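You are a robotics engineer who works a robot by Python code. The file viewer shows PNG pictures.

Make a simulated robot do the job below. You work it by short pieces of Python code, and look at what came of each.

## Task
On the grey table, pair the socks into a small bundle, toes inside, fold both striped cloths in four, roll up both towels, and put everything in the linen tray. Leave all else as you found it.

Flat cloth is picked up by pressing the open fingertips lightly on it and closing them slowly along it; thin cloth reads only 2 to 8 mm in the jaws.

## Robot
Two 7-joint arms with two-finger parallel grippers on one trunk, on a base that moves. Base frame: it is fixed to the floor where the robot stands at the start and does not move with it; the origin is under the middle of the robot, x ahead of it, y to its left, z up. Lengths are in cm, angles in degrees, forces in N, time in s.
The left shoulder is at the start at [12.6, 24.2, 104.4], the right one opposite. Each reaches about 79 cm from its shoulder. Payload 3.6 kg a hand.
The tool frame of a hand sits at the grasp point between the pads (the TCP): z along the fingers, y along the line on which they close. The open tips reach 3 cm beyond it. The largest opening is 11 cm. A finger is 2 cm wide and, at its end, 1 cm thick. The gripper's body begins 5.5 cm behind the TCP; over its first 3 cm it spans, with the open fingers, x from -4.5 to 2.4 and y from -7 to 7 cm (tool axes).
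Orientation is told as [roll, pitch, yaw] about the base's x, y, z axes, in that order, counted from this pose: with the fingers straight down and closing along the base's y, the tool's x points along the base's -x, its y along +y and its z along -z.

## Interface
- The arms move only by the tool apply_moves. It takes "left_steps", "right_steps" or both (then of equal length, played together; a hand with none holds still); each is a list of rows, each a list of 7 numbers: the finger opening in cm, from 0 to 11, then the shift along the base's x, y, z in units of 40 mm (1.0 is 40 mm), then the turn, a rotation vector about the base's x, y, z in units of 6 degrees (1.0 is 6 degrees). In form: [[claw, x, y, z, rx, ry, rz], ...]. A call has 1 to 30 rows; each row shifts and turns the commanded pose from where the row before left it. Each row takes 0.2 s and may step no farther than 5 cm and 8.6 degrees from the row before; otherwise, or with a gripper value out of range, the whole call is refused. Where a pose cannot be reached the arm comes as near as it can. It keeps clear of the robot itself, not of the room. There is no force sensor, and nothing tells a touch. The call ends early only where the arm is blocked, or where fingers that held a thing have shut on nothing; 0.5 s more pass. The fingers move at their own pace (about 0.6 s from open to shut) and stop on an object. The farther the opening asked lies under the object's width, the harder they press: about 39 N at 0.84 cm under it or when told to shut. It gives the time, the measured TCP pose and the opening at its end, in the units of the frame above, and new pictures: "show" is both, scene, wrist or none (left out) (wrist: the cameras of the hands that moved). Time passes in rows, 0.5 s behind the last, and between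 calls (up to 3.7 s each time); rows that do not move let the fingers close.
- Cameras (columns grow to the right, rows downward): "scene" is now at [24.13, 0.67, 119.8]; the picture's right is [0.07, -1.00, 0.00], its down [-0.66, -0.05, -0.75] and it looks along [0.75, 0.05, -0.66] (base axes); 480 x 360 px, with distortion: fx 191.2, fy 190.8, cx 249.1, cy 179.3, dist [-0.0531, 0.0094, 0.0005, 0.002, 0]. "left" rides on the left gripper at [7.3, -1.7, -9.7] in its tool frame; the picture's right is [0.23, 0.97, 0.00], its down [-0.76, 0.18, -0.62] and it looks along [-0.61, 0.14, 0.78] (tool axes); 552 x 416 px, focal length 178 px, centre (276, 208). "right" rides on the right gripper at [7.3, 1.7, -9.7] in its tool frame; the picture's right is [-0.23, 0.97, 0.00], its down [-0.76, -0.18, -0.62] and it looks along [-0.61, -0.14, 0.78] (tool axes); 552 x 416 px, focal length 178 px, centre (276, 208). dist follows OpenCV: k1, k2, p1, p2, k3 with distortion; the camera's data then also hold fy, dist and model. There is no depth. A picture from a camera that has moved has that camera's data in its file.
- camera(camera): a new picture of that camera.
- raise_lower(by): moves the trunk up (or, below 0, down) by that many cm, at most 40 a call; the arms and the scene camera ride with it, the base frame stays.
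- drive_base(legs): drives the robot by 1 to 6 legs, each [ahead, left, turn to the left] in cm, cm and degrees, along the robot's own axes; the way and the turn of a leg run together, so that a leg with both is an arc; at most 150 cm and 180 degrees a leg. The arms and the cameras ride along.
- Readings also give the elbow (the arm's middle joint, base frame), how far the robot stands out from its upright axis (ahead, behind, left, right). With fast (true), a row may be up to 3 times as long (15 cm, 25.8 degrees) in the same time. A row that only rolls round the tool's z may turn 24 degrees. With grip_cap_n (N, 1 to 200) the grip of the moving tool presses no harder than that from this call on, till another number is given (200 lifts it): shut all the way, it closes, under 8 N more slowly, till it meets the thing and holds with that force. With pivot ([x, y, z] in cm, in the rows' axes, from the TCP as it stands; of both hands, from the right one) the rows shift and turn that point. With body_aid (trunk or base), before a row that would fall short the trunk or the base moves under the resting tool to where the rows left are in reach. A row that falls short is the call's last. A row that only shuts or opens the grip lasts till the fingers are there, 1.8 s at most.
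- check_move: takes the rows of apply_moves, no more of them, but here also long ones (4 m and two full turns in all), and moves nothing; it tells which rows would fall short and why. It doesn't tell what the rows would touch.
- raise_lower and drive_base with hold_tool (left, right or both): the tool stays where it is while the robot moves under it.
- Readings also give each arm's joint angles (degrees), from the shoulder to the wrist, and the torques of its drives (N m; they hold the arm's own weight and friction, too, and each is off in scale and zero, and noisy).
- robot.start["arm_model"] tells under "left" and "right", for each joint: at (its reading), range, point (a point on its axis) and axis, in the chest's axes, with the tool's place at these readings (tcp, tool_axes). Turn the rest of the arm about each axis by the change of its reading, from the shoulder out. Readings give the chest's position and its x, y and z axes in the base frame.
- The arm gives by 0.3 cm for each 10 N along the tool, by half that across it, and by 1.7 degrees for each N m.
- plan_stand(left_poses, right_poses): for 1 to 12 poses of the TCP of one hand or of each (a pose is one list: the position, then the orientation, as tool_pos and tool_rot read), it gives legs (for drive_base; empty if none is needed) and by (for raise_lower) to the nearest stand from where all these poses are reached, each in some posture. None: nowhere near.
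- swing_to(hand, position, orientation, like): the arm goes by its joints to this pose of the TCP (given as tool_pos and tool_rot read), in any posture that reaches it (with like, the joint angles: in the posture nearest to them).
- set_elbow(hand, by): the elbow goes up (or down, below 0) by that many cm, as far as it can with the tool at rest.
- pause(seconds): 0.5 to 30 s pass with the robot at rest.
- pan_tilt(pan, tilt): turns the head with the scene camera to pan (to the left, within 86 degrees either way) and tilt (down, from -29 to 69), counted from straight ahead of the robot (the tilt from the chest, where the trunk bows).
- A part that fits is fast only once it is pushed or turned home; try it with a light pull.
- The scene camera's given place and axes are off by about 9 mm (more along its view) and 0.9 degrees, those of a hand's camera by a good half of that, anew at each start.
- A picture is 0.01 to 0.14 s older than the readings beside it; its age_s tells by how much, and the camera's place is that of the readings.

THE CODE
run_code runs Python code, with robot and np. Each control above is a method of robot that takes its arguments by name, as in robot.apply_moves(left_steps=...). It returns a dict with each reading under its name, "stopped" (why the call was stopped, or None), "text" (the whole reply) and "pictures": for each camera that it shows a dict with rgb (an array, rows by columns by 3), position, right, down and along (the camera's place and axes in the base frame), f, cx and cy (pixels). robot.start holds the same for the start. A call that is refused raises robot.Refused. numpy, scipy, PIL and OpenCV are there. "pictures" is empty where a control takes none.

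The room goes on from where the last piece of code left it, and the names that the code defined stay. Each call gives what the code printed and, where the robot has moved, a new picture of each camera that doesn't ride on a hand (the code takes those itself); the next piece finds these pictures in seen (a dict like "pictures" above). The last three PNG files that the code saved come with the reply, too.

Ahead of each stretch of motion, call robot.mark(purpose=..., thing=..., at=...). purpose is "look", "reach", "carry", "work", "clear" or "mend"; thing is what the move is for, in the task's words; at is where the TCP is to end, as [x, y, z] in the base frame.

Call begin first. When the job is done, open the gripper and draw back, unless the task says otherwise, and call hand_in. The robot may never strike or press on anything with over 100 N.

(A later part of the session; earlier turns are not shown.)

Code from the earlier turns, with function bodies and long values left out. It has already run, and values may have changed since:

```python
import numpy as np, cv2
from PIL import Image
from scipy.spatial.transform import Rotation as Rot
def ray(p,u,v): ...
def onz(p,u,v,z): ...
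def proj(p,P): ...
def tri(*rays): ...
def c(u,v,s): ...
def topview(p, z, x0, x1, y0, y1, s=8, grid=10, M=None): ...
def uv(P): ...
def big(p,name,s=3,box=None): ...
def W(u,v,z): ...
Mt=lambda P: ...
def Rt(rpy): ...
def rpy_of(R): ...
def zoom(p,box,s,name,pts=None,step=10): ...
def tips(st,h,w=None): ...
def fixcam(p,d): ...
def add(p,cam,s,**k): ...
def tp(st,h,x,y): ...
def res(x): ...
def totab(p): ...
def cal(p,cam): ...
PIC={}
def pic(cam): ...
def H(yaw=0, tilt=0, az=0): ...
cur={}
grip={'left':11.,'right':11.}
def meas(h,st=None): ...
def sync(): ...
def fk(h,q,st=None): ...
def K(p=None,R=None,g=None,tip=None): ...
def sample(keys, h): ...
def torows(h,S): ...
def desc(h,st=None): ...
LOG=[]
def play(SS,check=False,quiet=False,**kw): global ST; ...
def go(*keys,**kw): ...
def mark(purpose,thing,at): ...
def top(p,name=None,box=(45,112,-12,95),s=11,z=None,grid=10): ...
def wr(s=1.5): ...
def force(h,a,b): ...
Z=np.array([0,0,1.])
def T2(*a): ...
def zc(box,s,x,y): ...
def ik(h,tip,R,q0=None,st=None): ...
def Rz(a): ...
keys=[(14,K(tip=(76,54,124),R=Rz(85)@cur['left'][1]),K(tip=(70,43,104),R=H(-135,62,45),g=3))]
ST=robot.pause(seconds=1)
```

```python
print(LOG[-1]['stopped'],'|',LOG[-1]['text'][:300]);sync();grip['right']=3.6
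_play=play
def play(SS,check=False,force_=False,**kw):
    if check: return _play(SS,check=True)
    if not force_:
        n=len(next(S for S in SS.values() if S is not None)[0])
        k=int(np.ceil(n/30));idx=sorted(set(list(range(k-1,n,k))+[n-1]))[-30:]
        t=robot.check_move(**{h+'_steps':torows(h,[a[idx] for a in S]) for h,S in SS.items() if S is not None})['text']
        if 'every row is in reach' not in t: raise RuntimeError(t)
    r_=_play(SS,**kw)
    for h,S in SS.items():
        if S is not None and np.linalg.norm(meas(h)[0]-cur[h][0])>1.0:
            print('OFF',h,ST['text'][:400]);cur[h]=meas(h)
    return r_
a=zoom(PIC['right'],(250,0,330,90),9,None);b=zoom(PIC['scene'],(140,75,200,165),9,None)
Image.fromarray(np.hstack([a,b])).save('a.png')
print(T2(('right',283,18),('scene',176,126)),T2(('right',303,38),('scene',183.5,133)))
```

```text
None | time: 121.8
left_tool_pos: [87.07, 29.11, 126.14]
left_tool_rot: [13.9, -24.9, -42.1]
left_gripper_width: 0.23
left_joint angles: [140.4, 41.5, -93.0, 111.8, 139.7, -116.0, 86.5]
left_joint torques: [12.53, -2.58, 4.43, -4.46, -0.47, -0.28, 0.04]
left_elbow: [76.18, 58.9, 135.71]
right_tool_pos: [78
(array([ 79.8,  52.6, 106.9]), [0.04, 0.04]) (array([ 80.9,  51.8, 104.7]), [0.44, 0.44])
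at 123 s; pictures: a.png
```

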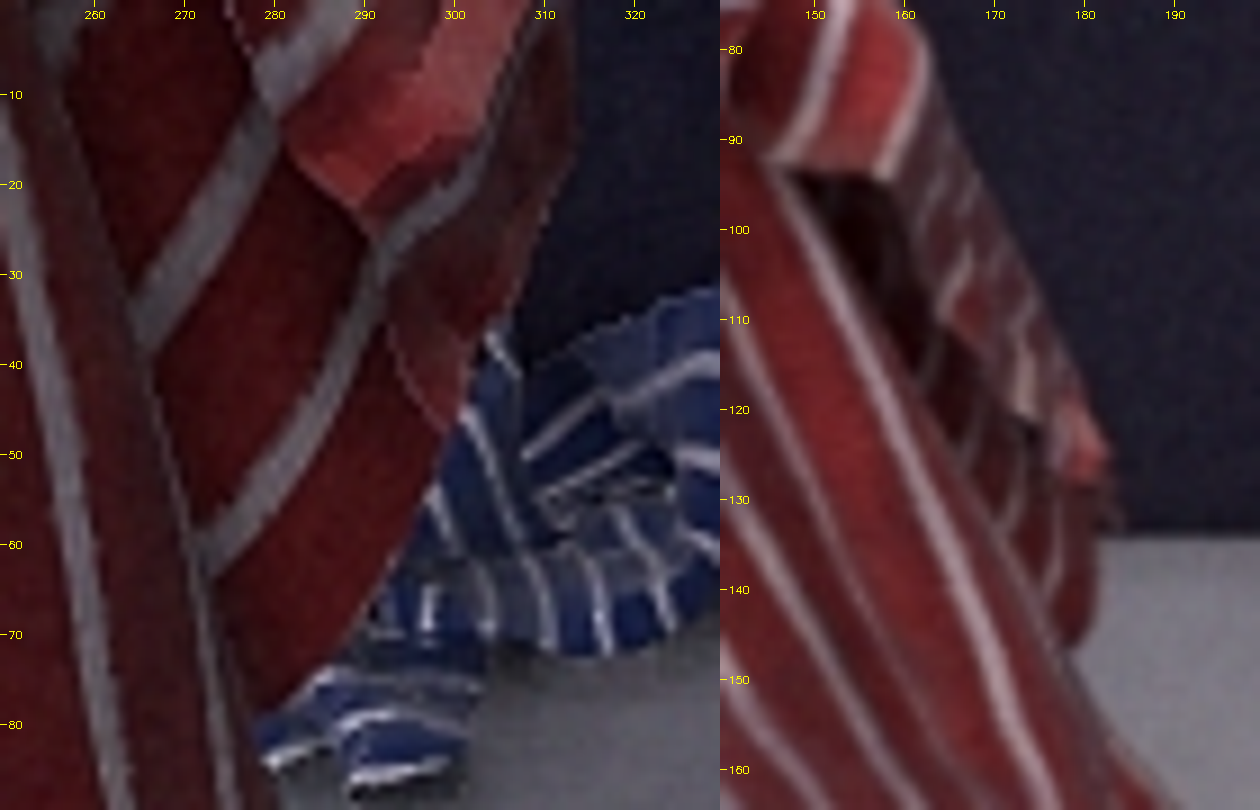

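```python
print(T2(('right',299.5,47),('scene',184.3,133.7)),T2(('right',291,26),('scene',180,129)),T2(('right',281,14),('scene',176,126.5)),T2(('right',314,13),('scene',183,125)),T2(('right',274,79),('scene',178,147)))
print(PIC['right']['position'].round(1),ray(PIC['right'],299.5,47)[1].round(2),ray(PIC['right'],314,13)[1].round(2),ray(PIC['right'],265,40)[1].round(2))
for az,t in[(59,59),(60,70),(70,70),(55,60)]:
    print(az,t,ik('right',(81,53,104.5),H(az-180,t,az)))
```

```text
(array([ 80.4,  51.5, 104.5]), [0.18, 0.18]) (array([ 79.9,  52. , 106.2]), [0.17, 0.17]) (array([ 79.4,  52.5, 107.2]), [0.1, 0.1]) (array([ 82.3,  51.9, 105.9]), [0.43, 0.43]) (array([ 77.8,  53. , 102.5]), [0.03, 0.03])
[ 68.1  35.2 115.7] [ 0.53  0.7  -0.47] [ 0.6   0.69 -0.39] [ 0.43  0.79 -0.43]
59 59 (array([  86.,   13.,  -81.,  101., -149.,   55.,   24.]), 0.0)
60 70 (array([  79.,   16.,  -81.,  103., -160.,   43.,   33.]), 0.0)
70 70 (array([  84.,   18.,  -85.,   98., -134.,   28.,   18.]), 0.0)
55 60 (array([  85.,   12.,  -82.,  102., -156.,   58.,   31.]), 0.0)
at 123 s; pictures: none, as the robot has not moved
```

```python
Rg=H(-127,56,53);zd=Rg[:,2];Tg=np.array([81.3,52.5,105.4])
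mark('reach','red striped cloth',Tg-3*zd)
go((5,None,K(tip=Tg-3.5*zd,R=Rg,g=3)))
a=zoom(pic('right'),(200,80,360,240),5,None,proj(PIC['right'],[[80.4,51.5,104.5],[79.9,52,106.2]])[0]);b=zoom(pic('scene'),(140,75,240,175),8,None)
Image.fromarray(np.hstack([a,b])).save('a.png')
```

```text
r tip [ 79.54  50.2  107.36] z[ 0.5   0.67 -0.55] y[ 0.8 -0.6 -0. ] w 2.96 q [90, 15, -80, 109, -152, 67, 29] err [-0.01  0.01 -0.01]
at 125 s; pictures: scene, a.png
```

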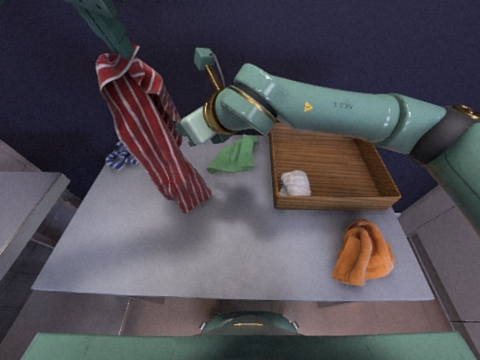

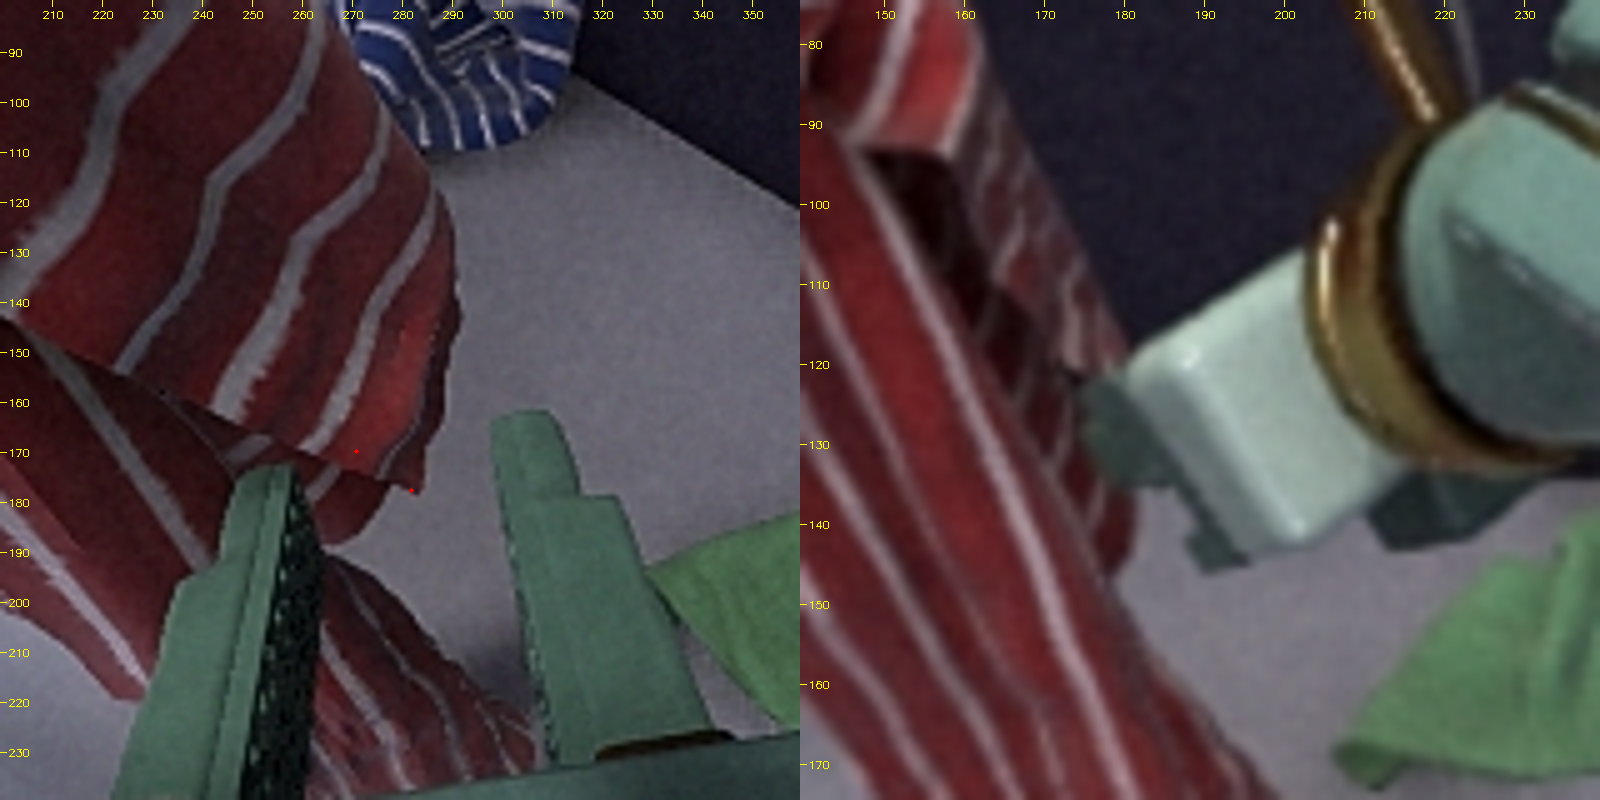

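```python
yd=Rg[:,1];T1=Tg-0.5*yd-0.25*Z
go((1,None,K(tip=Tg-3*zd-0.5*yd-.25*Z,g=3.2)),(4,None,K(tip=T1)))
a=zoom(pic('right'),(200,80,360,240),5,None)
go((3,None,K(tip=T1+.4*yd,g=0)),(1,None,K()))
b=zoom(pic('right'),(200,80,360,240),5,None)
Image.fromarray(np.hstack([a,b])).save('a.png');wr(1.7)
```

```text
r tip [ 80.98  52.85 105.06] z[ 0.5   0.67 -0.55] y[ 0.8 -0.6  0. ] w 3.28 q [88, 11, -82, 102, -154, 64, 30] err [ 0.08  0.04 -0.11]
r tip [ 81.21  52.57 105.09] z[ 0.5   0.66 -0.55] y[ 0.8 -0.6  0. ] w 0.17 q [88, 11, -82, 102, -154, 64, 30] err [-0.02  0.   -0.08]
at 129 s; pictures: scene, a.png, w.png
```

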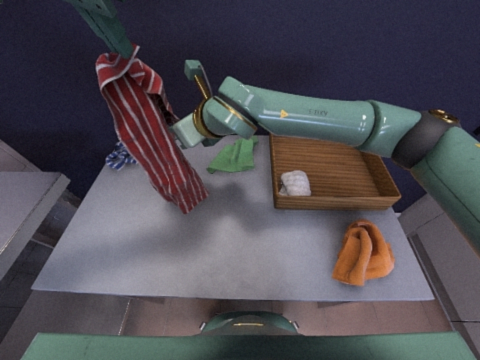

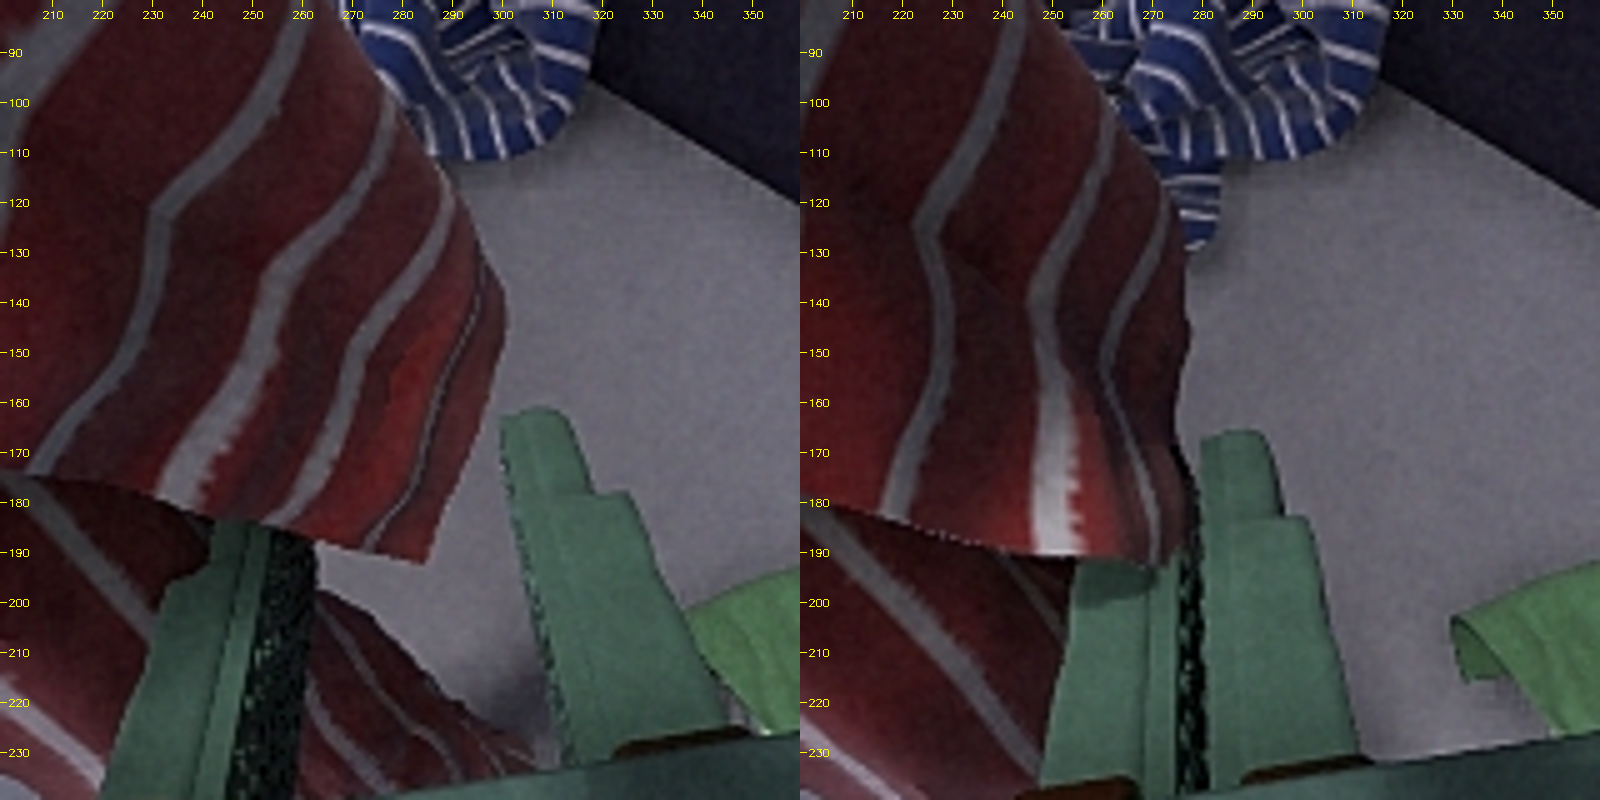

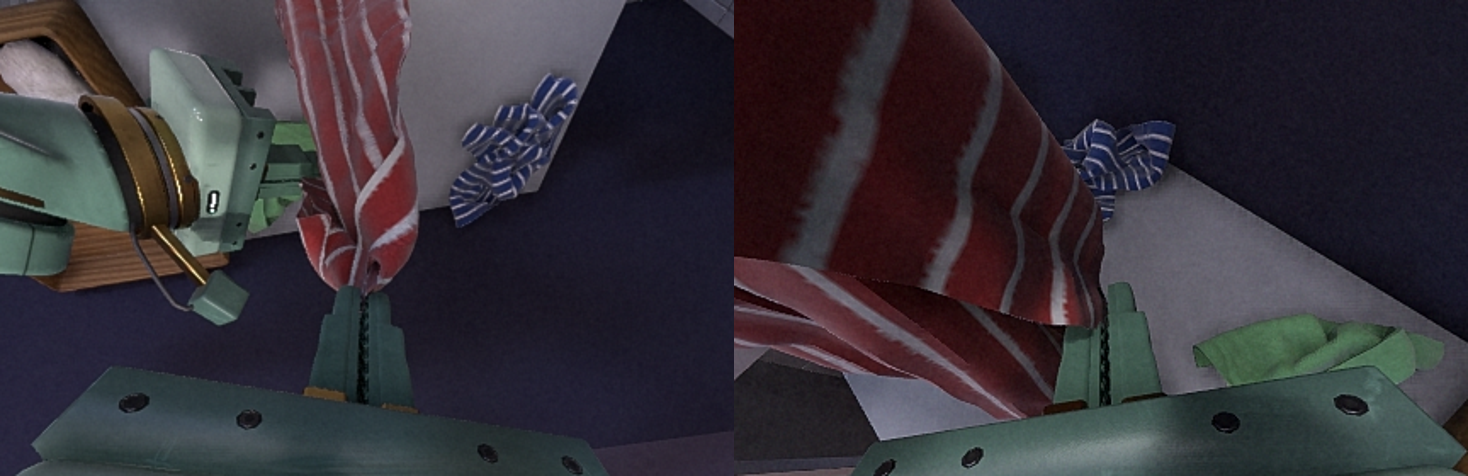

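```python
mark('work','red striped cloth',(72,58,124))
keys=[(6,K(tip=(74,61,123.5),R=H(-52,25,-40)),K(tip=(78,48,112),R=H(-110,42,70))),(7,K(tip=(72,68,123),R=H(-90,25,-90)),K(tip=(72,48.5,123),R=H(-90,30,90)))]
go(*keys)
wr(1.7);big(pic('scene'),'a.png',4,(0,0,330,300))
```

```text
Traceback (most recent call last):
  File "code43", line 3, in <module>
    go(*keys)
    ~~^^^^^^^
  File "code11", line 95, in go
    def go(*keys,**kw): return play({h:sample(keys,h) for h in('left','right')},**kw)
                               ~~~~^^^^^^^^^^^^^^^^^^^^^^^^^^^^^^^^^^^^^^^^^^^^^^^^^^
  File "code39", line 9, in play
    if 'every row is in reach' not in t: raise RuntimeError(t)
                                         ^^^^^^^^^^^^^^^^^^^^^
RuntimeError: left hand would fall short: row 10, 11, 12, 13 (row 10: joint 5 at its end (1 is at the shoulder); short by 0.3 cm and 1.0 degrees; another posture of the arm reaches the last pose; with body_aid the robot looks for a place from which the rows are in reach)
at 129 s; pictures: scene
```

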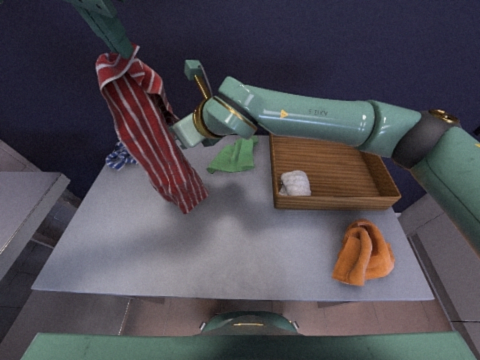

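```python
keys=[(6,K(tip=(74,60,123.5),R=H(-52,28,-20)),K(tip=(78,47,112),R=H(-110,42,65))),(7,K(tip=(72,65,123),R=H(-88,32,-48)),K(tip=(72,45.5,123),R=H(-90,30,60)))]
go(*keys)
wr(1.7);big(pic('scene'),'a.png',4,(0,0,330,300))
```

```text
l tip [ 71.95  64.87 123.05] z[ 0.35 -0.4  -0.85] y[0.93 0.1  0.34] w 0.23 q [118, 71, -67, 112, 152, -114, -1] err [-0.04 -0.12  0.05]
r tip [ 71.92  45.66 122.97] z[ 0.25  0.44 -0.86] y[ 0.97 -0.05  0.25] w 0.17 q [126, 12, -78, 95, -103, 93, -29] err [-0.08  0.15 -0.04]
at 132 s; pictures: scene, w.png, a.png
```

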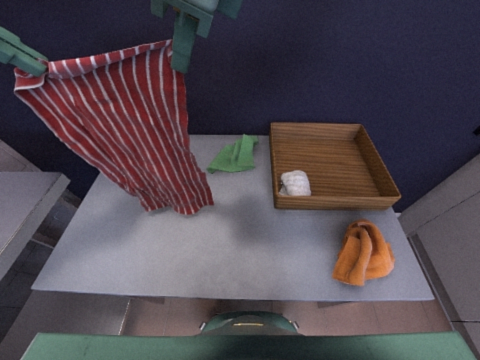

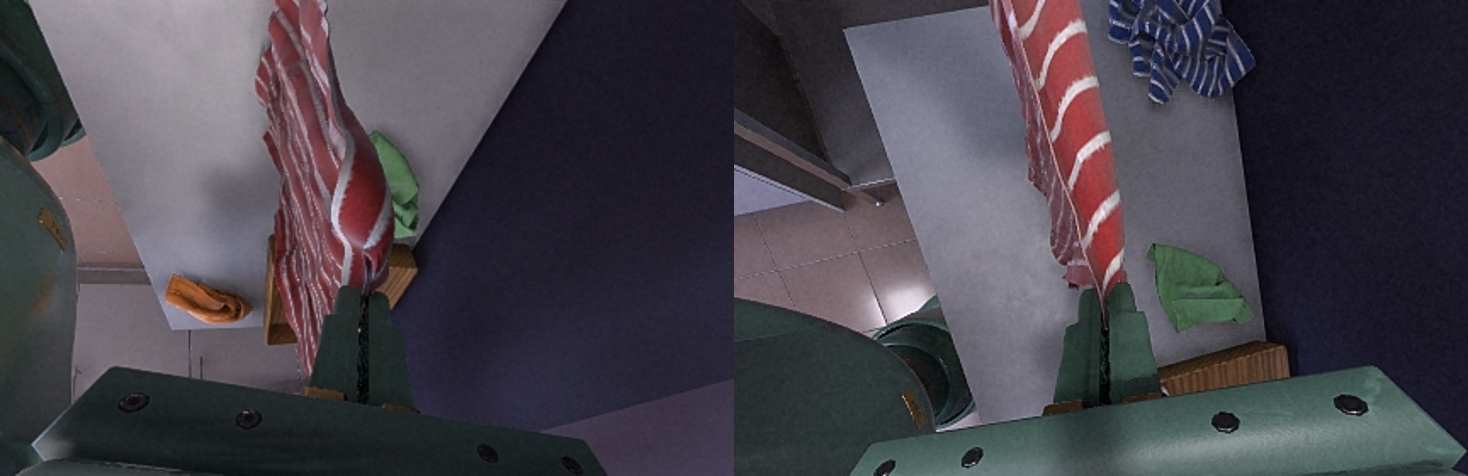

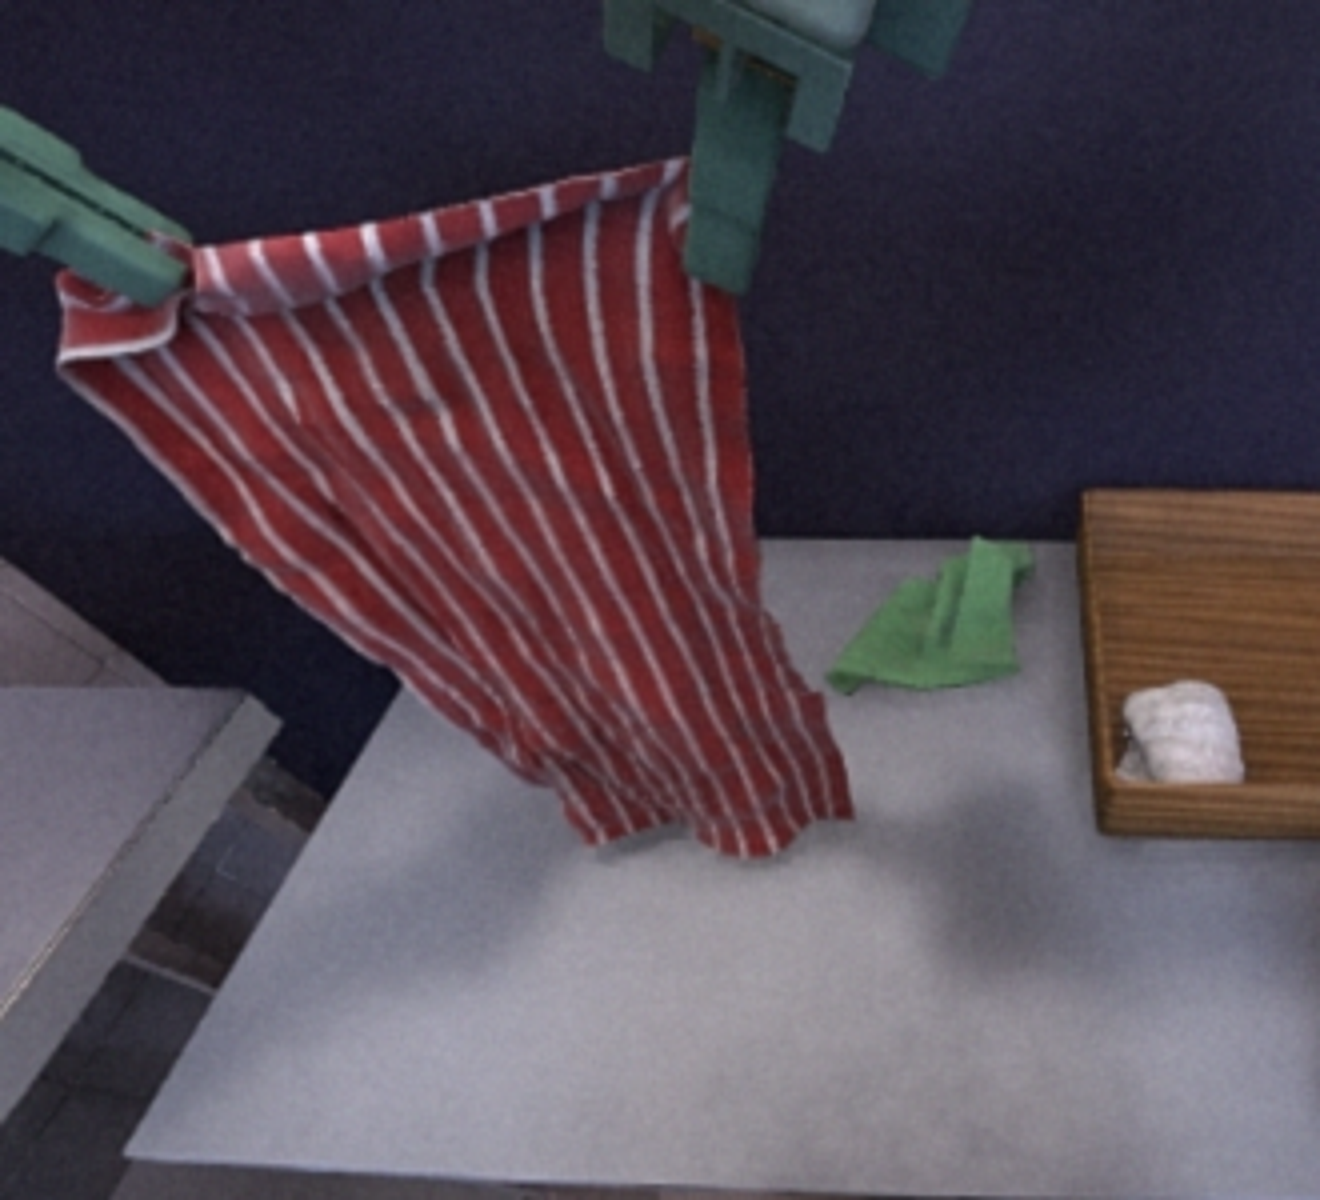

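```python
mark('work','red striped cloth',(71,54,108))
keys=[(5,K(tip=(72,60,113.5),R=H(-85,45,-60)),K(tip=(72.5,45.5,125.5),R=H(-90,24,50))),(5,K(tip=(72,50.5,107.5),R=H(-80,60,-70)),K(tip=(73,45.5,126.5),R=H(-90,20,40))),(3,K(g=3),K()),(4,K(tip=(69.5,57,109.5)),K())]
go(*keys)
ST=robot.pause(seconds=.6)
wr(1.7);zoom(pic('scene'),(110,20,290,230),6,'a.png');zoom(PIC['left'],(150,0,400,250),4,'b.png');
```

```text
l tip [ 69.54  56.96 109.55] z[ 0.3  -0.81 -0.5 ] y[0.96 0.25 0.15] w 3.04 q [79, 88, -67, 130, 142, -51, -40] err [ 0.04 -0.05  0.06]
r tip [ 73.03  45.54 126.49] z[ 0.26  0.22 -0.94] y[ 0.96 -0.03  0.26] w 0.17 q [137, 3, -85, 77, -100, 107, -44] err [ 0.02  0.03 -0.02]
at 138 s; pictures: scene, w.png, a.png, b.png
```

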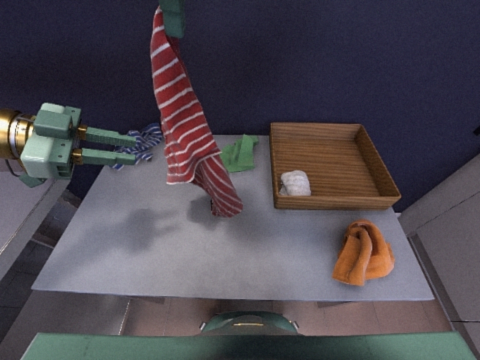

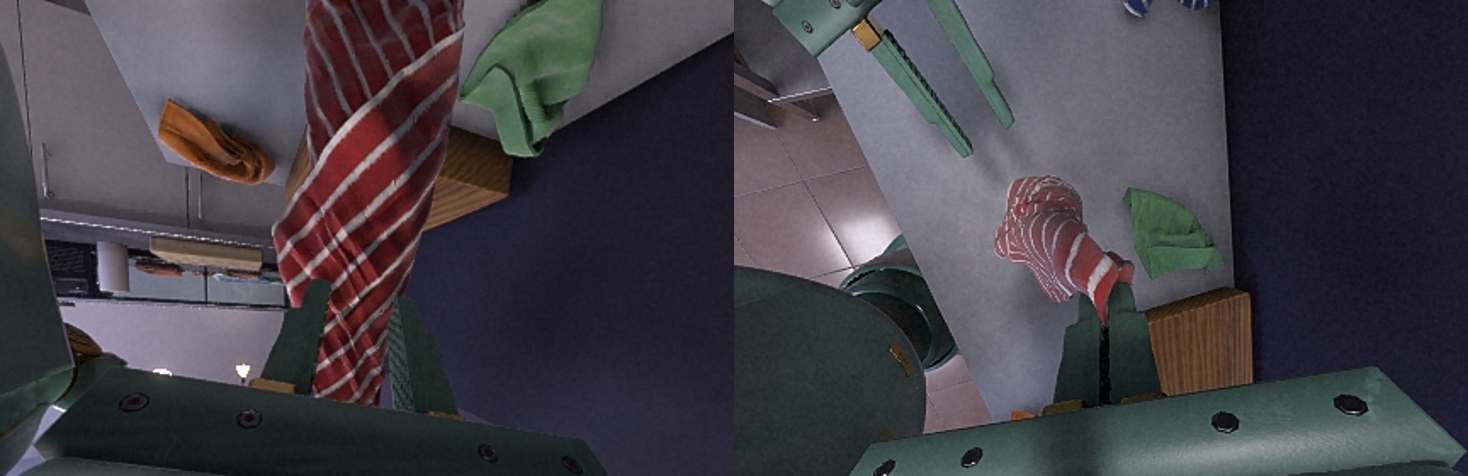

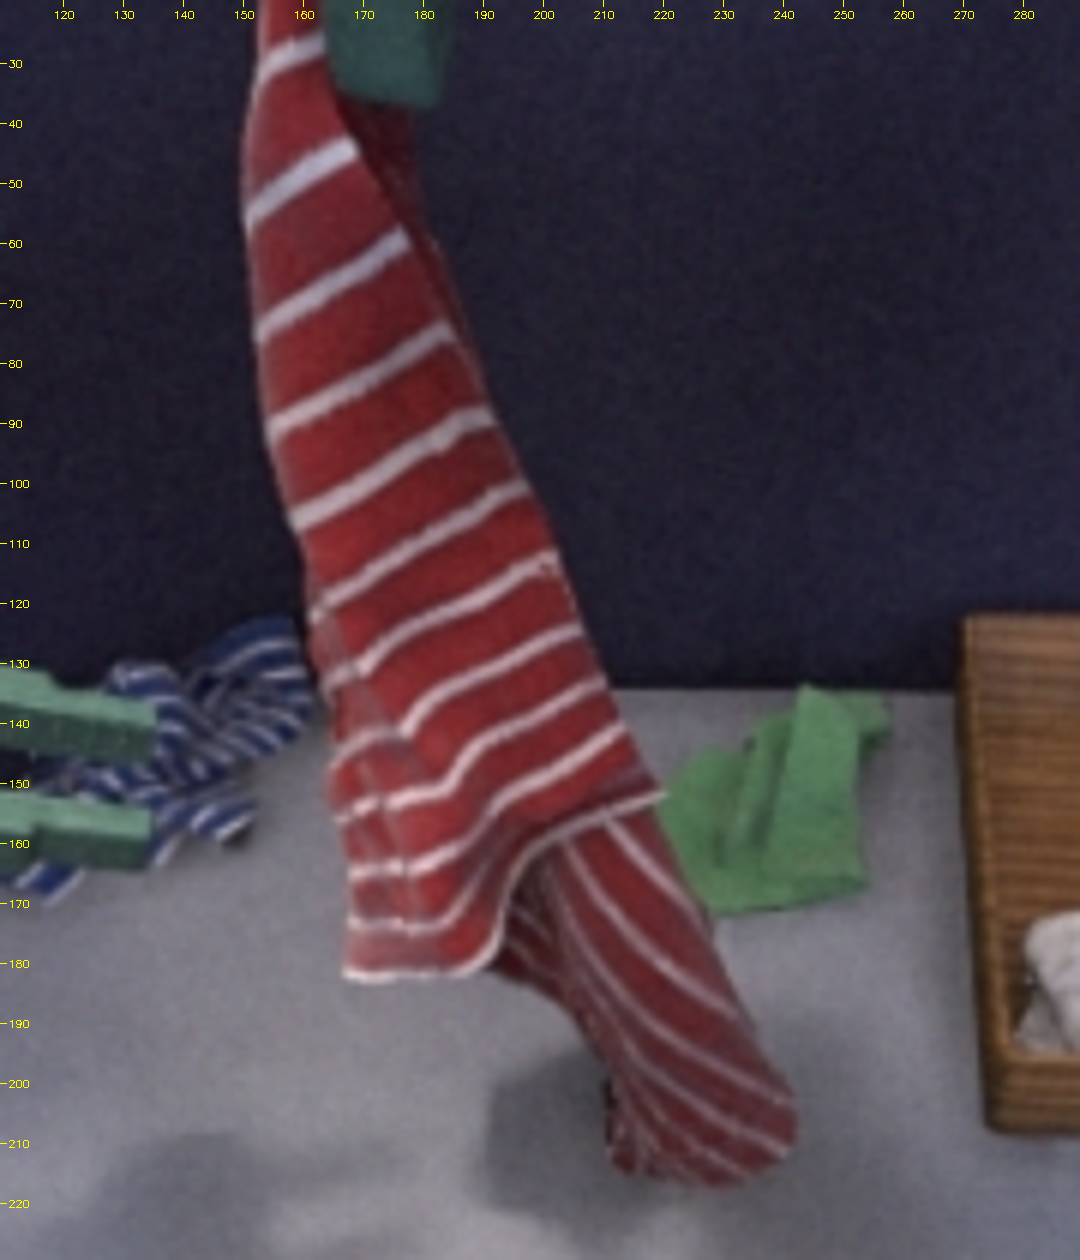

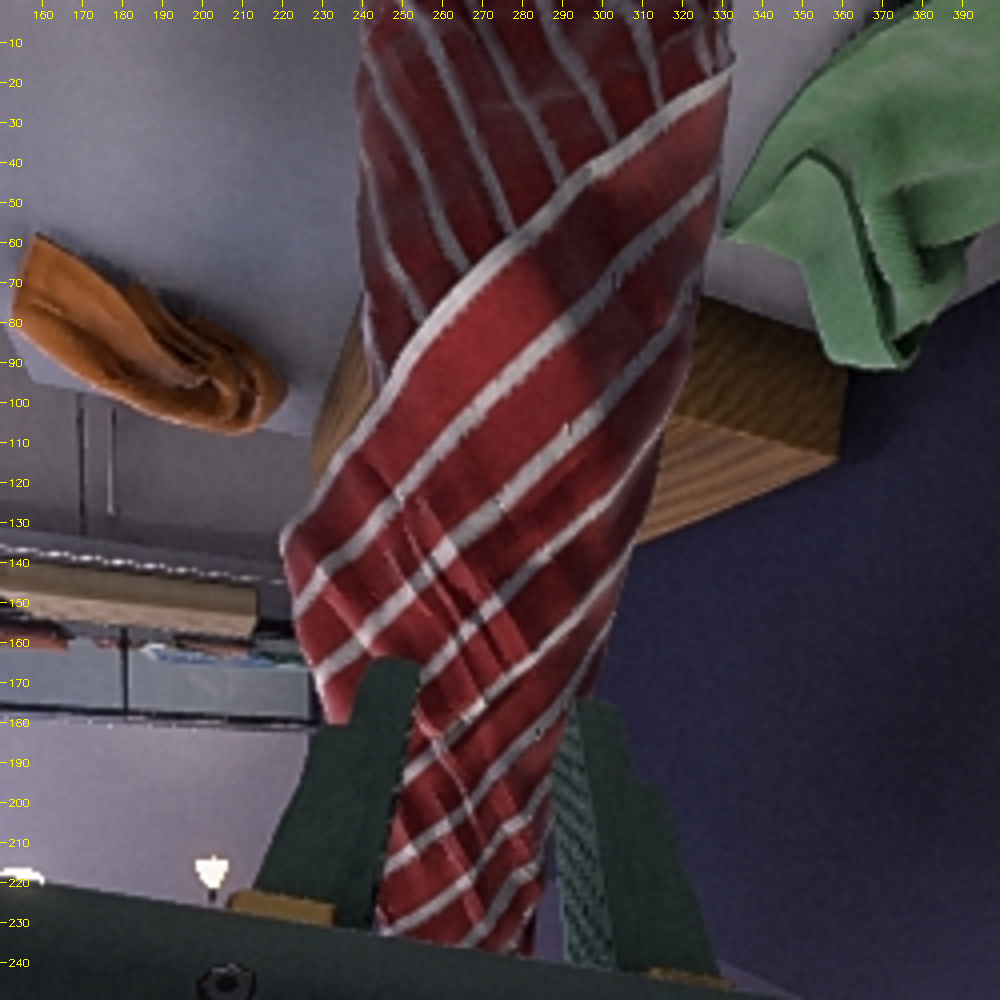

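```python
zoom(PIC['right'],(195,85,315,205),8,'a.png')
print(T2(('right',254.7,176.5),('scene',220.3,151.5)))
print(T2(('left',219,135),('scene',187,182)),T2(('left',219,135),('scene',191,178)),T2(('left',332,14),('scene',167,182)),T2(('left',250,87),('scene',167,182)))
```

```text
(array([ 71.4,  41.9, 107.2]), [0.0, 0.0])
(array([ 66. ,  48. , 104.6]), [0.03, 0.03]) (array([ 66.4,  47.3, 104.7]), [0.43, 0.43]) (array([73.6, 56.9, 95.5]), [0.69, 0.69]) (array([ 68.4,  53.5, 101.4]), [0.09, 0.09])
at 138 s; pictures: a.png
```

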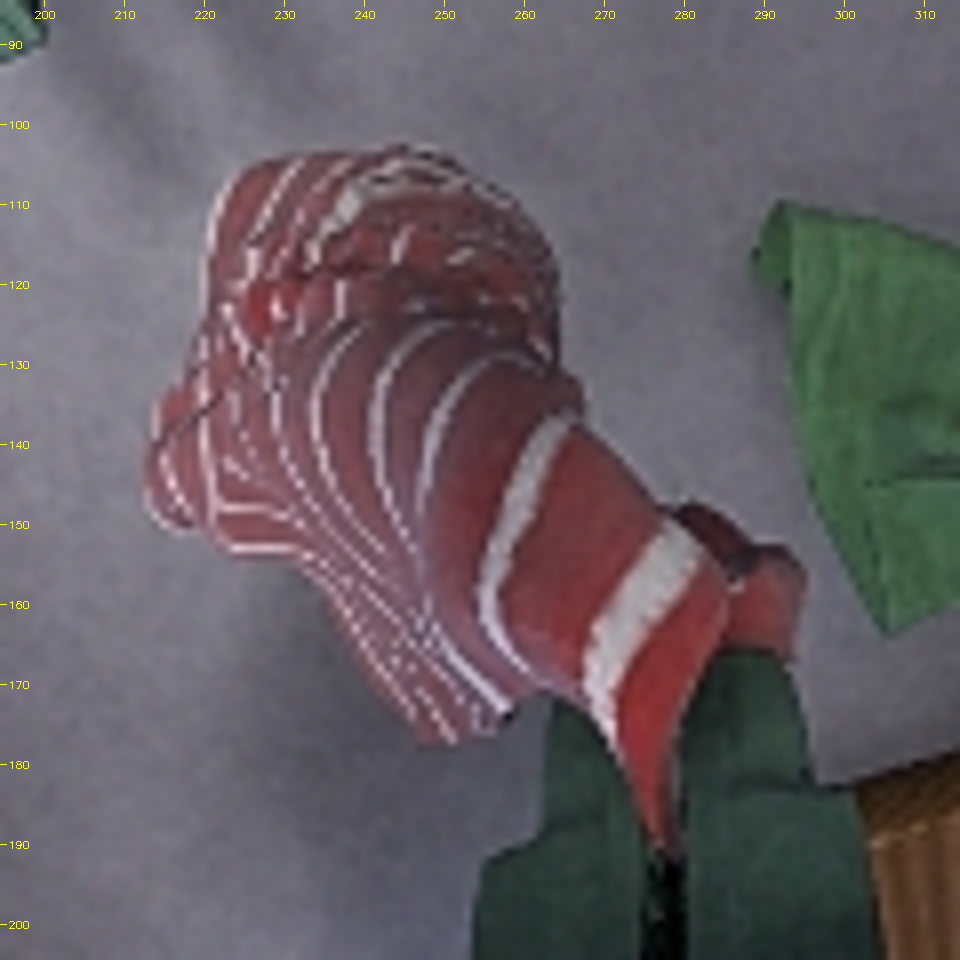

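```python
print(T2(('right',247,177.5),('scene',220.3,151.5)),T2(('right',232,154),('scene',197,162)))
mark('reach','red striped cloth',(70,51,109))
keys=[(17,K(tip=(67,54.5,110),R=H(-42,60,-42)),K(tip=(74,45.5,126.5),R=H(-222,16,40)))]
go(*keys)
ST=robot.pause(seconds=1)
wr(1.7);zoom(pic('scene'),(110,20,290,230),6,'a.png');zoom(PIC['left'],(150,0,400,250),4,'b.png');
```

```text
(array([ 70.2,  42.1, 108.3]), [0.38, 0.38]) (array([ 69. ,  46.5, 106.8]), [0.39, 0.39])
Traceback (most recent call last):
  File "code47", line 4, in <module>
    go(*keys)
    ~~^^^^^^^
  File "code11", line 95, in go
    def go(*keys,**kw): return play({h:sample(keys,h) for h in('left','right')},**kw)
                               ~~~~^^^^^^^^^^^^^^^^^^^^^^^^^^^^^^^^^^^^^^^^^^^^^^^^^^
  File "code39", line 9, in play
    if 'every row is in reach' not in t: raise RuntimeError(t)
                                         ^^^^^^^^^^^^^^^^^^^^^
RuntimeError: left hand would fall short: row 10, 11, 12, 13, 14, 15 (row 10: joint 4 at its end (1 is at the shoulder); short by 0.4 cm and 2.0 degrees; the last pose is in reach with the trunk moved by 15.0 cm; with body_aid the robot looks for a place from which the rows are in reach)
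at 138 s; pictures: scene
```

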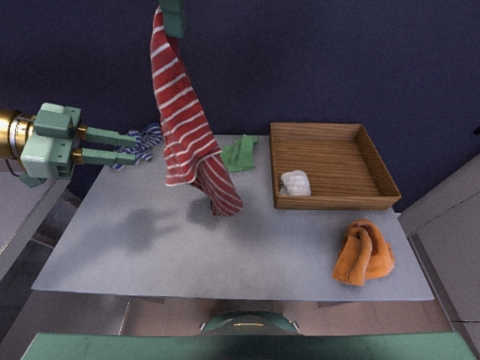

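```python
keys=[(18,K(tip=(72,53,110),R=H(-50,58,-50)),K(tip=(78.5,43.5,126.5),R=H(-228,18,35)))]
go(*keys)
ST=robot.pause(seconds=1)
wr(1.7);zoom(pic('scene'),(110,20,290,230),6,'a.png');zoom(PIC['left'],(150,0,400,250),4,'b.png');
```

```text
l tip [ 71.99  52.98 110.1 ] z[ 0.54 -0.65 -0.53] y[0.77 0.64 0.  ] w 3.04 q [87, 80, -70, 142, 93, -47, 30] err [-0.   -0.03  0.11]
r tip [ 78.5   43.55 126.42] z[ 0.26  0.17 -0.95] y[-0.7  -0.64 -0.31] w 0.17 q [132, 0, -83, 64, -111, 117, 78] err [-0.    0.06 -0.08]
at 147 s; pictures: scene, w.png, a.png, b.png
```

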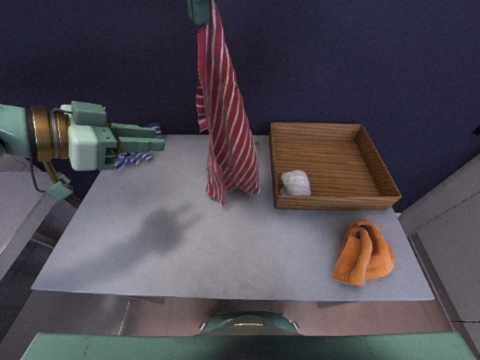

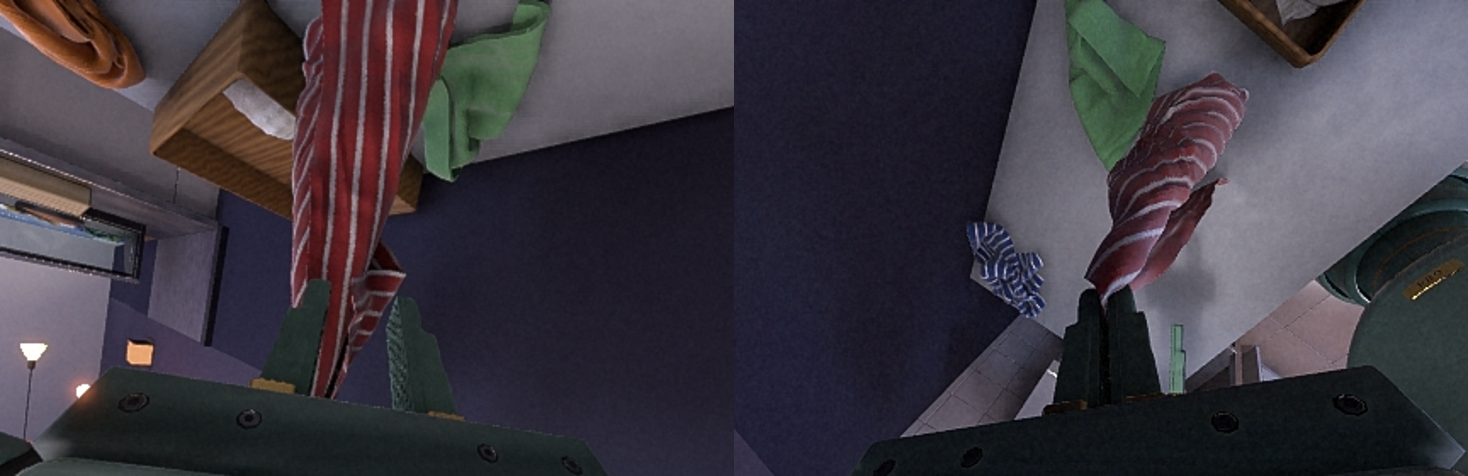

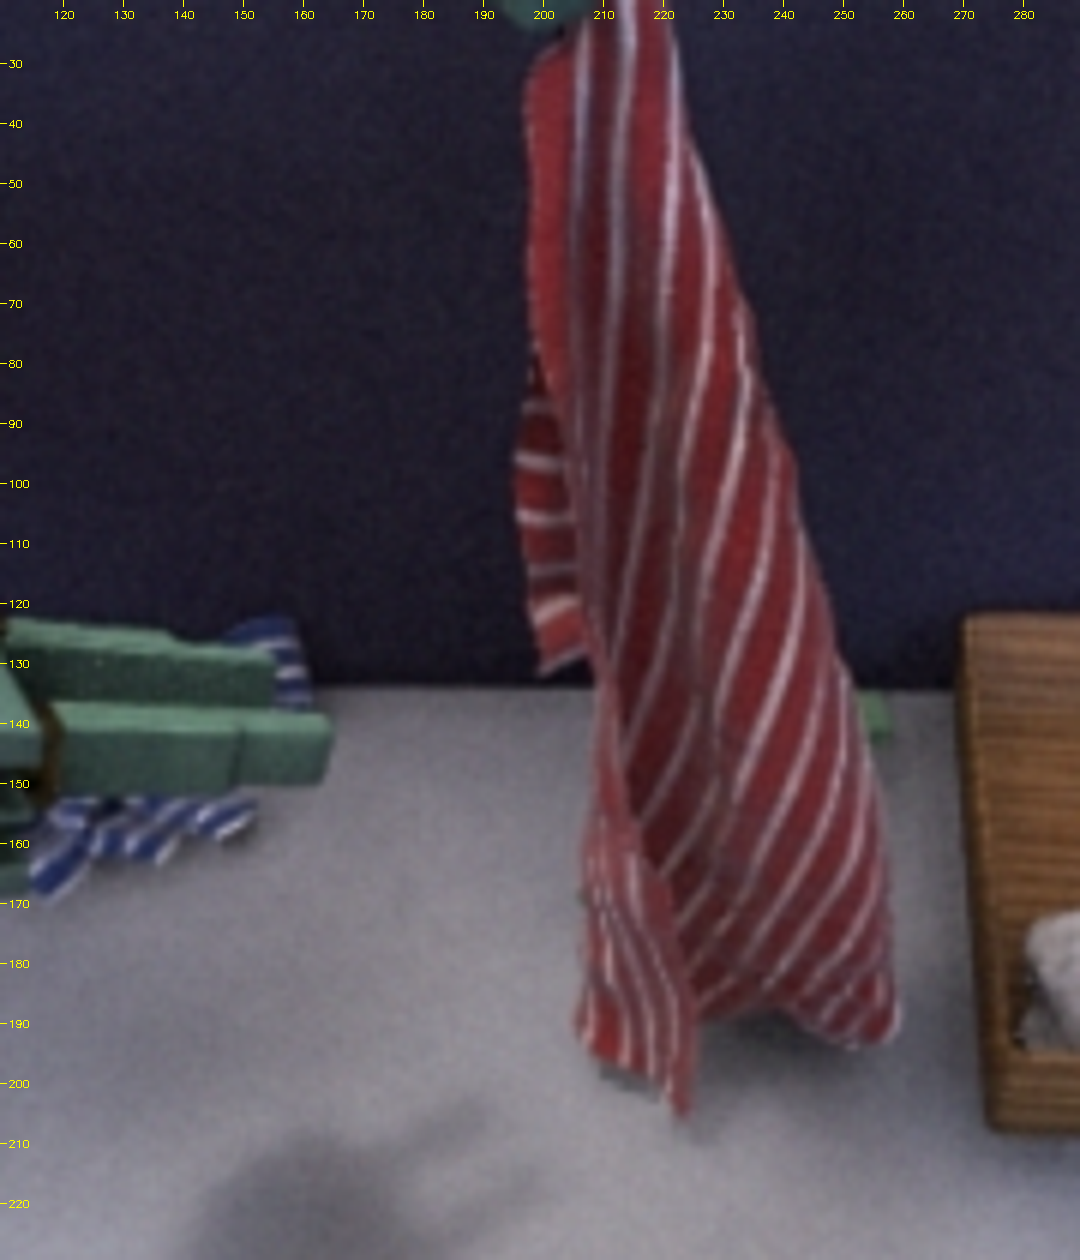

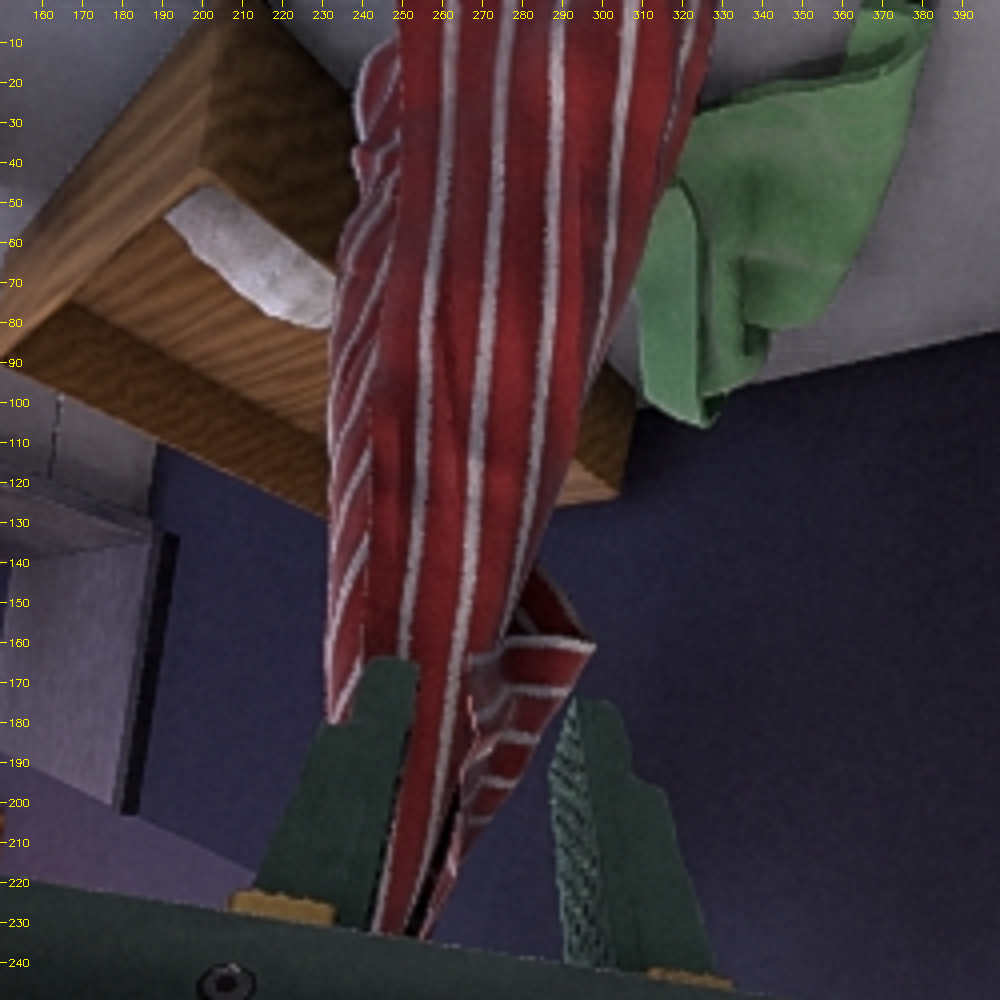

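```python
for a in[(267,163),(275,160),(298,160)]: print(a,T2(('left',*a),('scene',199.3,131.5)),T2(('left',*a),('scene',207,128)))
print(T2(('left',267,174),('scene',198,122.5)),T2(('left',269,182),('scene',197.5,115)),T2(('left',266,192),('scene',195.5,105)))
zoom(PIC['left'],(235,130,315,230),10,'a.png');zoom(PIC['right'],(250,60,370,190),8,'b.png');
```

```text
(267, 163) (array([ 76.9,  46.8, 107.7]), [0.04, 0.04]) (array([ 78.3,  45.4, 107.5]), [0.01, 0.01])
(275, 160) (array([ 77.8,  47.1, 107. ]), [0.1, 0.1]) (array([ 79.3,  45.7, 106.7]), [0.05, 0.05])
(298, 160) (array([ 80.5,  48.1, 105.7]), [0.79, 0.79]) (array([ 82.4,  46.7, 105.2]), [0.8, 0.8])
(array([ 77.5,  46.7, 109.2]), [0.21, 0.21]) (array([ 78.3,  46.7, 110.3]), [0.37, 0.37]) (array([ 78.5,  46.6, 112. ]), [0.76, 0.76])
at 147 s; pictures: a.png, b.png
```

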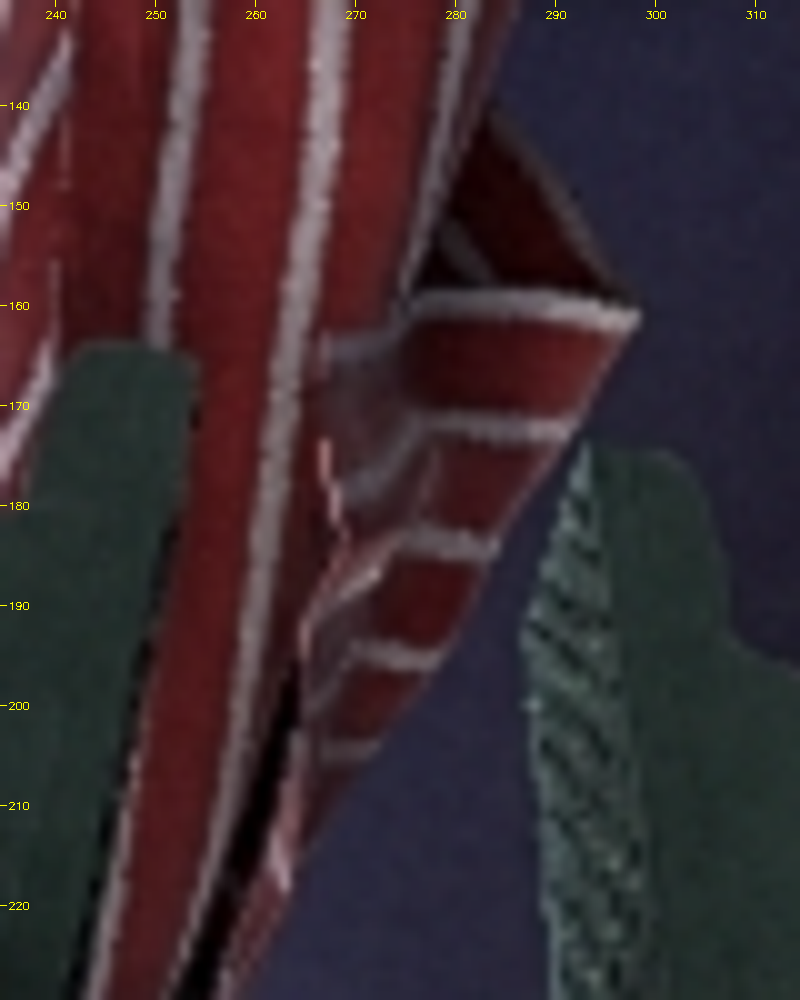

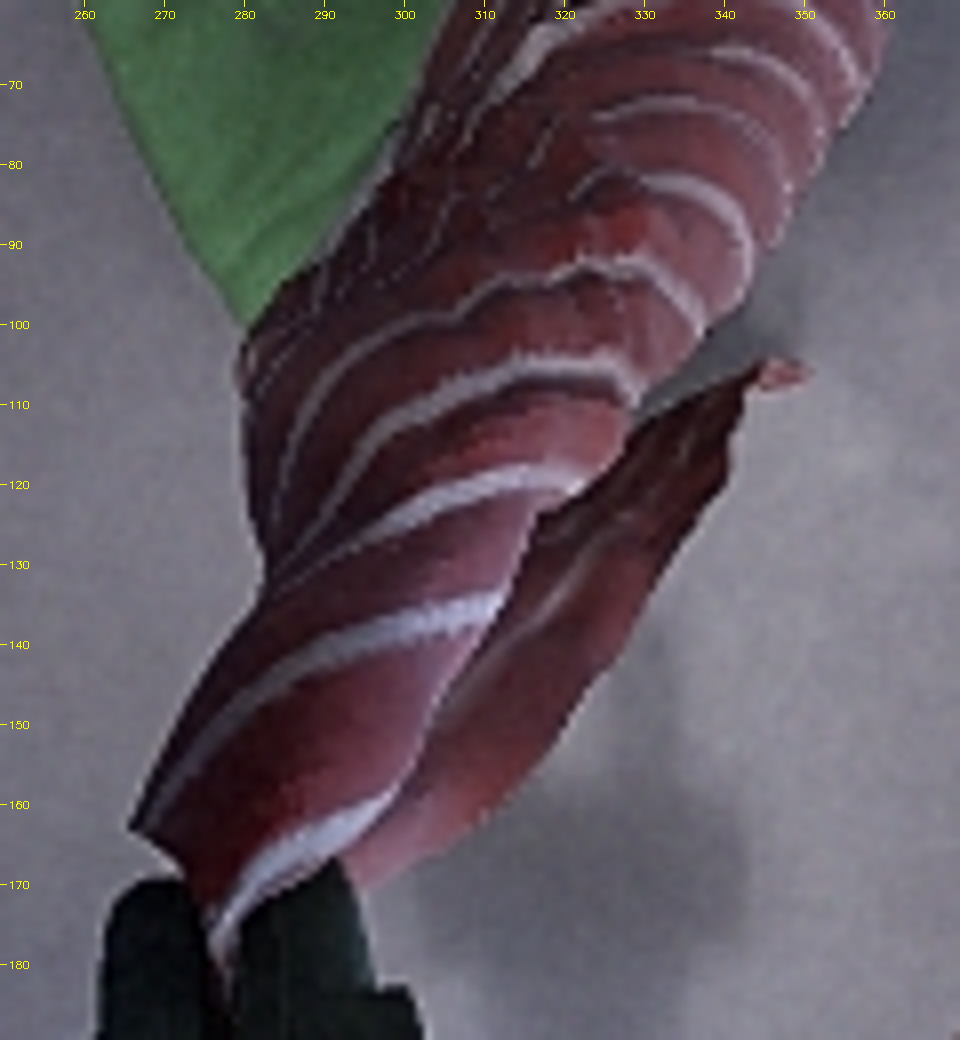

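```python
Rg=H(-45,58,-45);zd=Rg[:,2];yd=Rg[:,1];Tg=np.array([78.4,45.8,108.0])
go((4,K(tip=Tg-3.5*zd,R=Rg,g=2.6),None),(4,K(tip=Tg),None))
a=zoom(pic('left'),(200,100,360,240),5,None)
go((3,K(g=0),None),(1,K(),None))
b=zoom(pic('left'),(200,100,360,240),5,None)
Image.fromarray(np.hstack([a,b])).save('a.png');zoom(pic('scene'),(130,60,270,200),6,'b.png');
```

```text
l tip [ 78.41  45.78 107.98] z[ 0.6  -0.6  -0.53] y[ 0.71  0.71 -0.  ] w 2.73 q [87, 58, -74, 133, 71, -58, 55] err [ 0.01 -0.02 -0.01]
l tip [ 78.41  45.76 108.  ] z[ 0.6  -0.6  -0.53] y[ 0.71  0.71 -0.  ] w 0.17 q [87, 58, -74, 133, 72, -58, 55] err [ 0.02 -0.04  0.01]
at 152 s; pictures: scene, a.png, b.png
```

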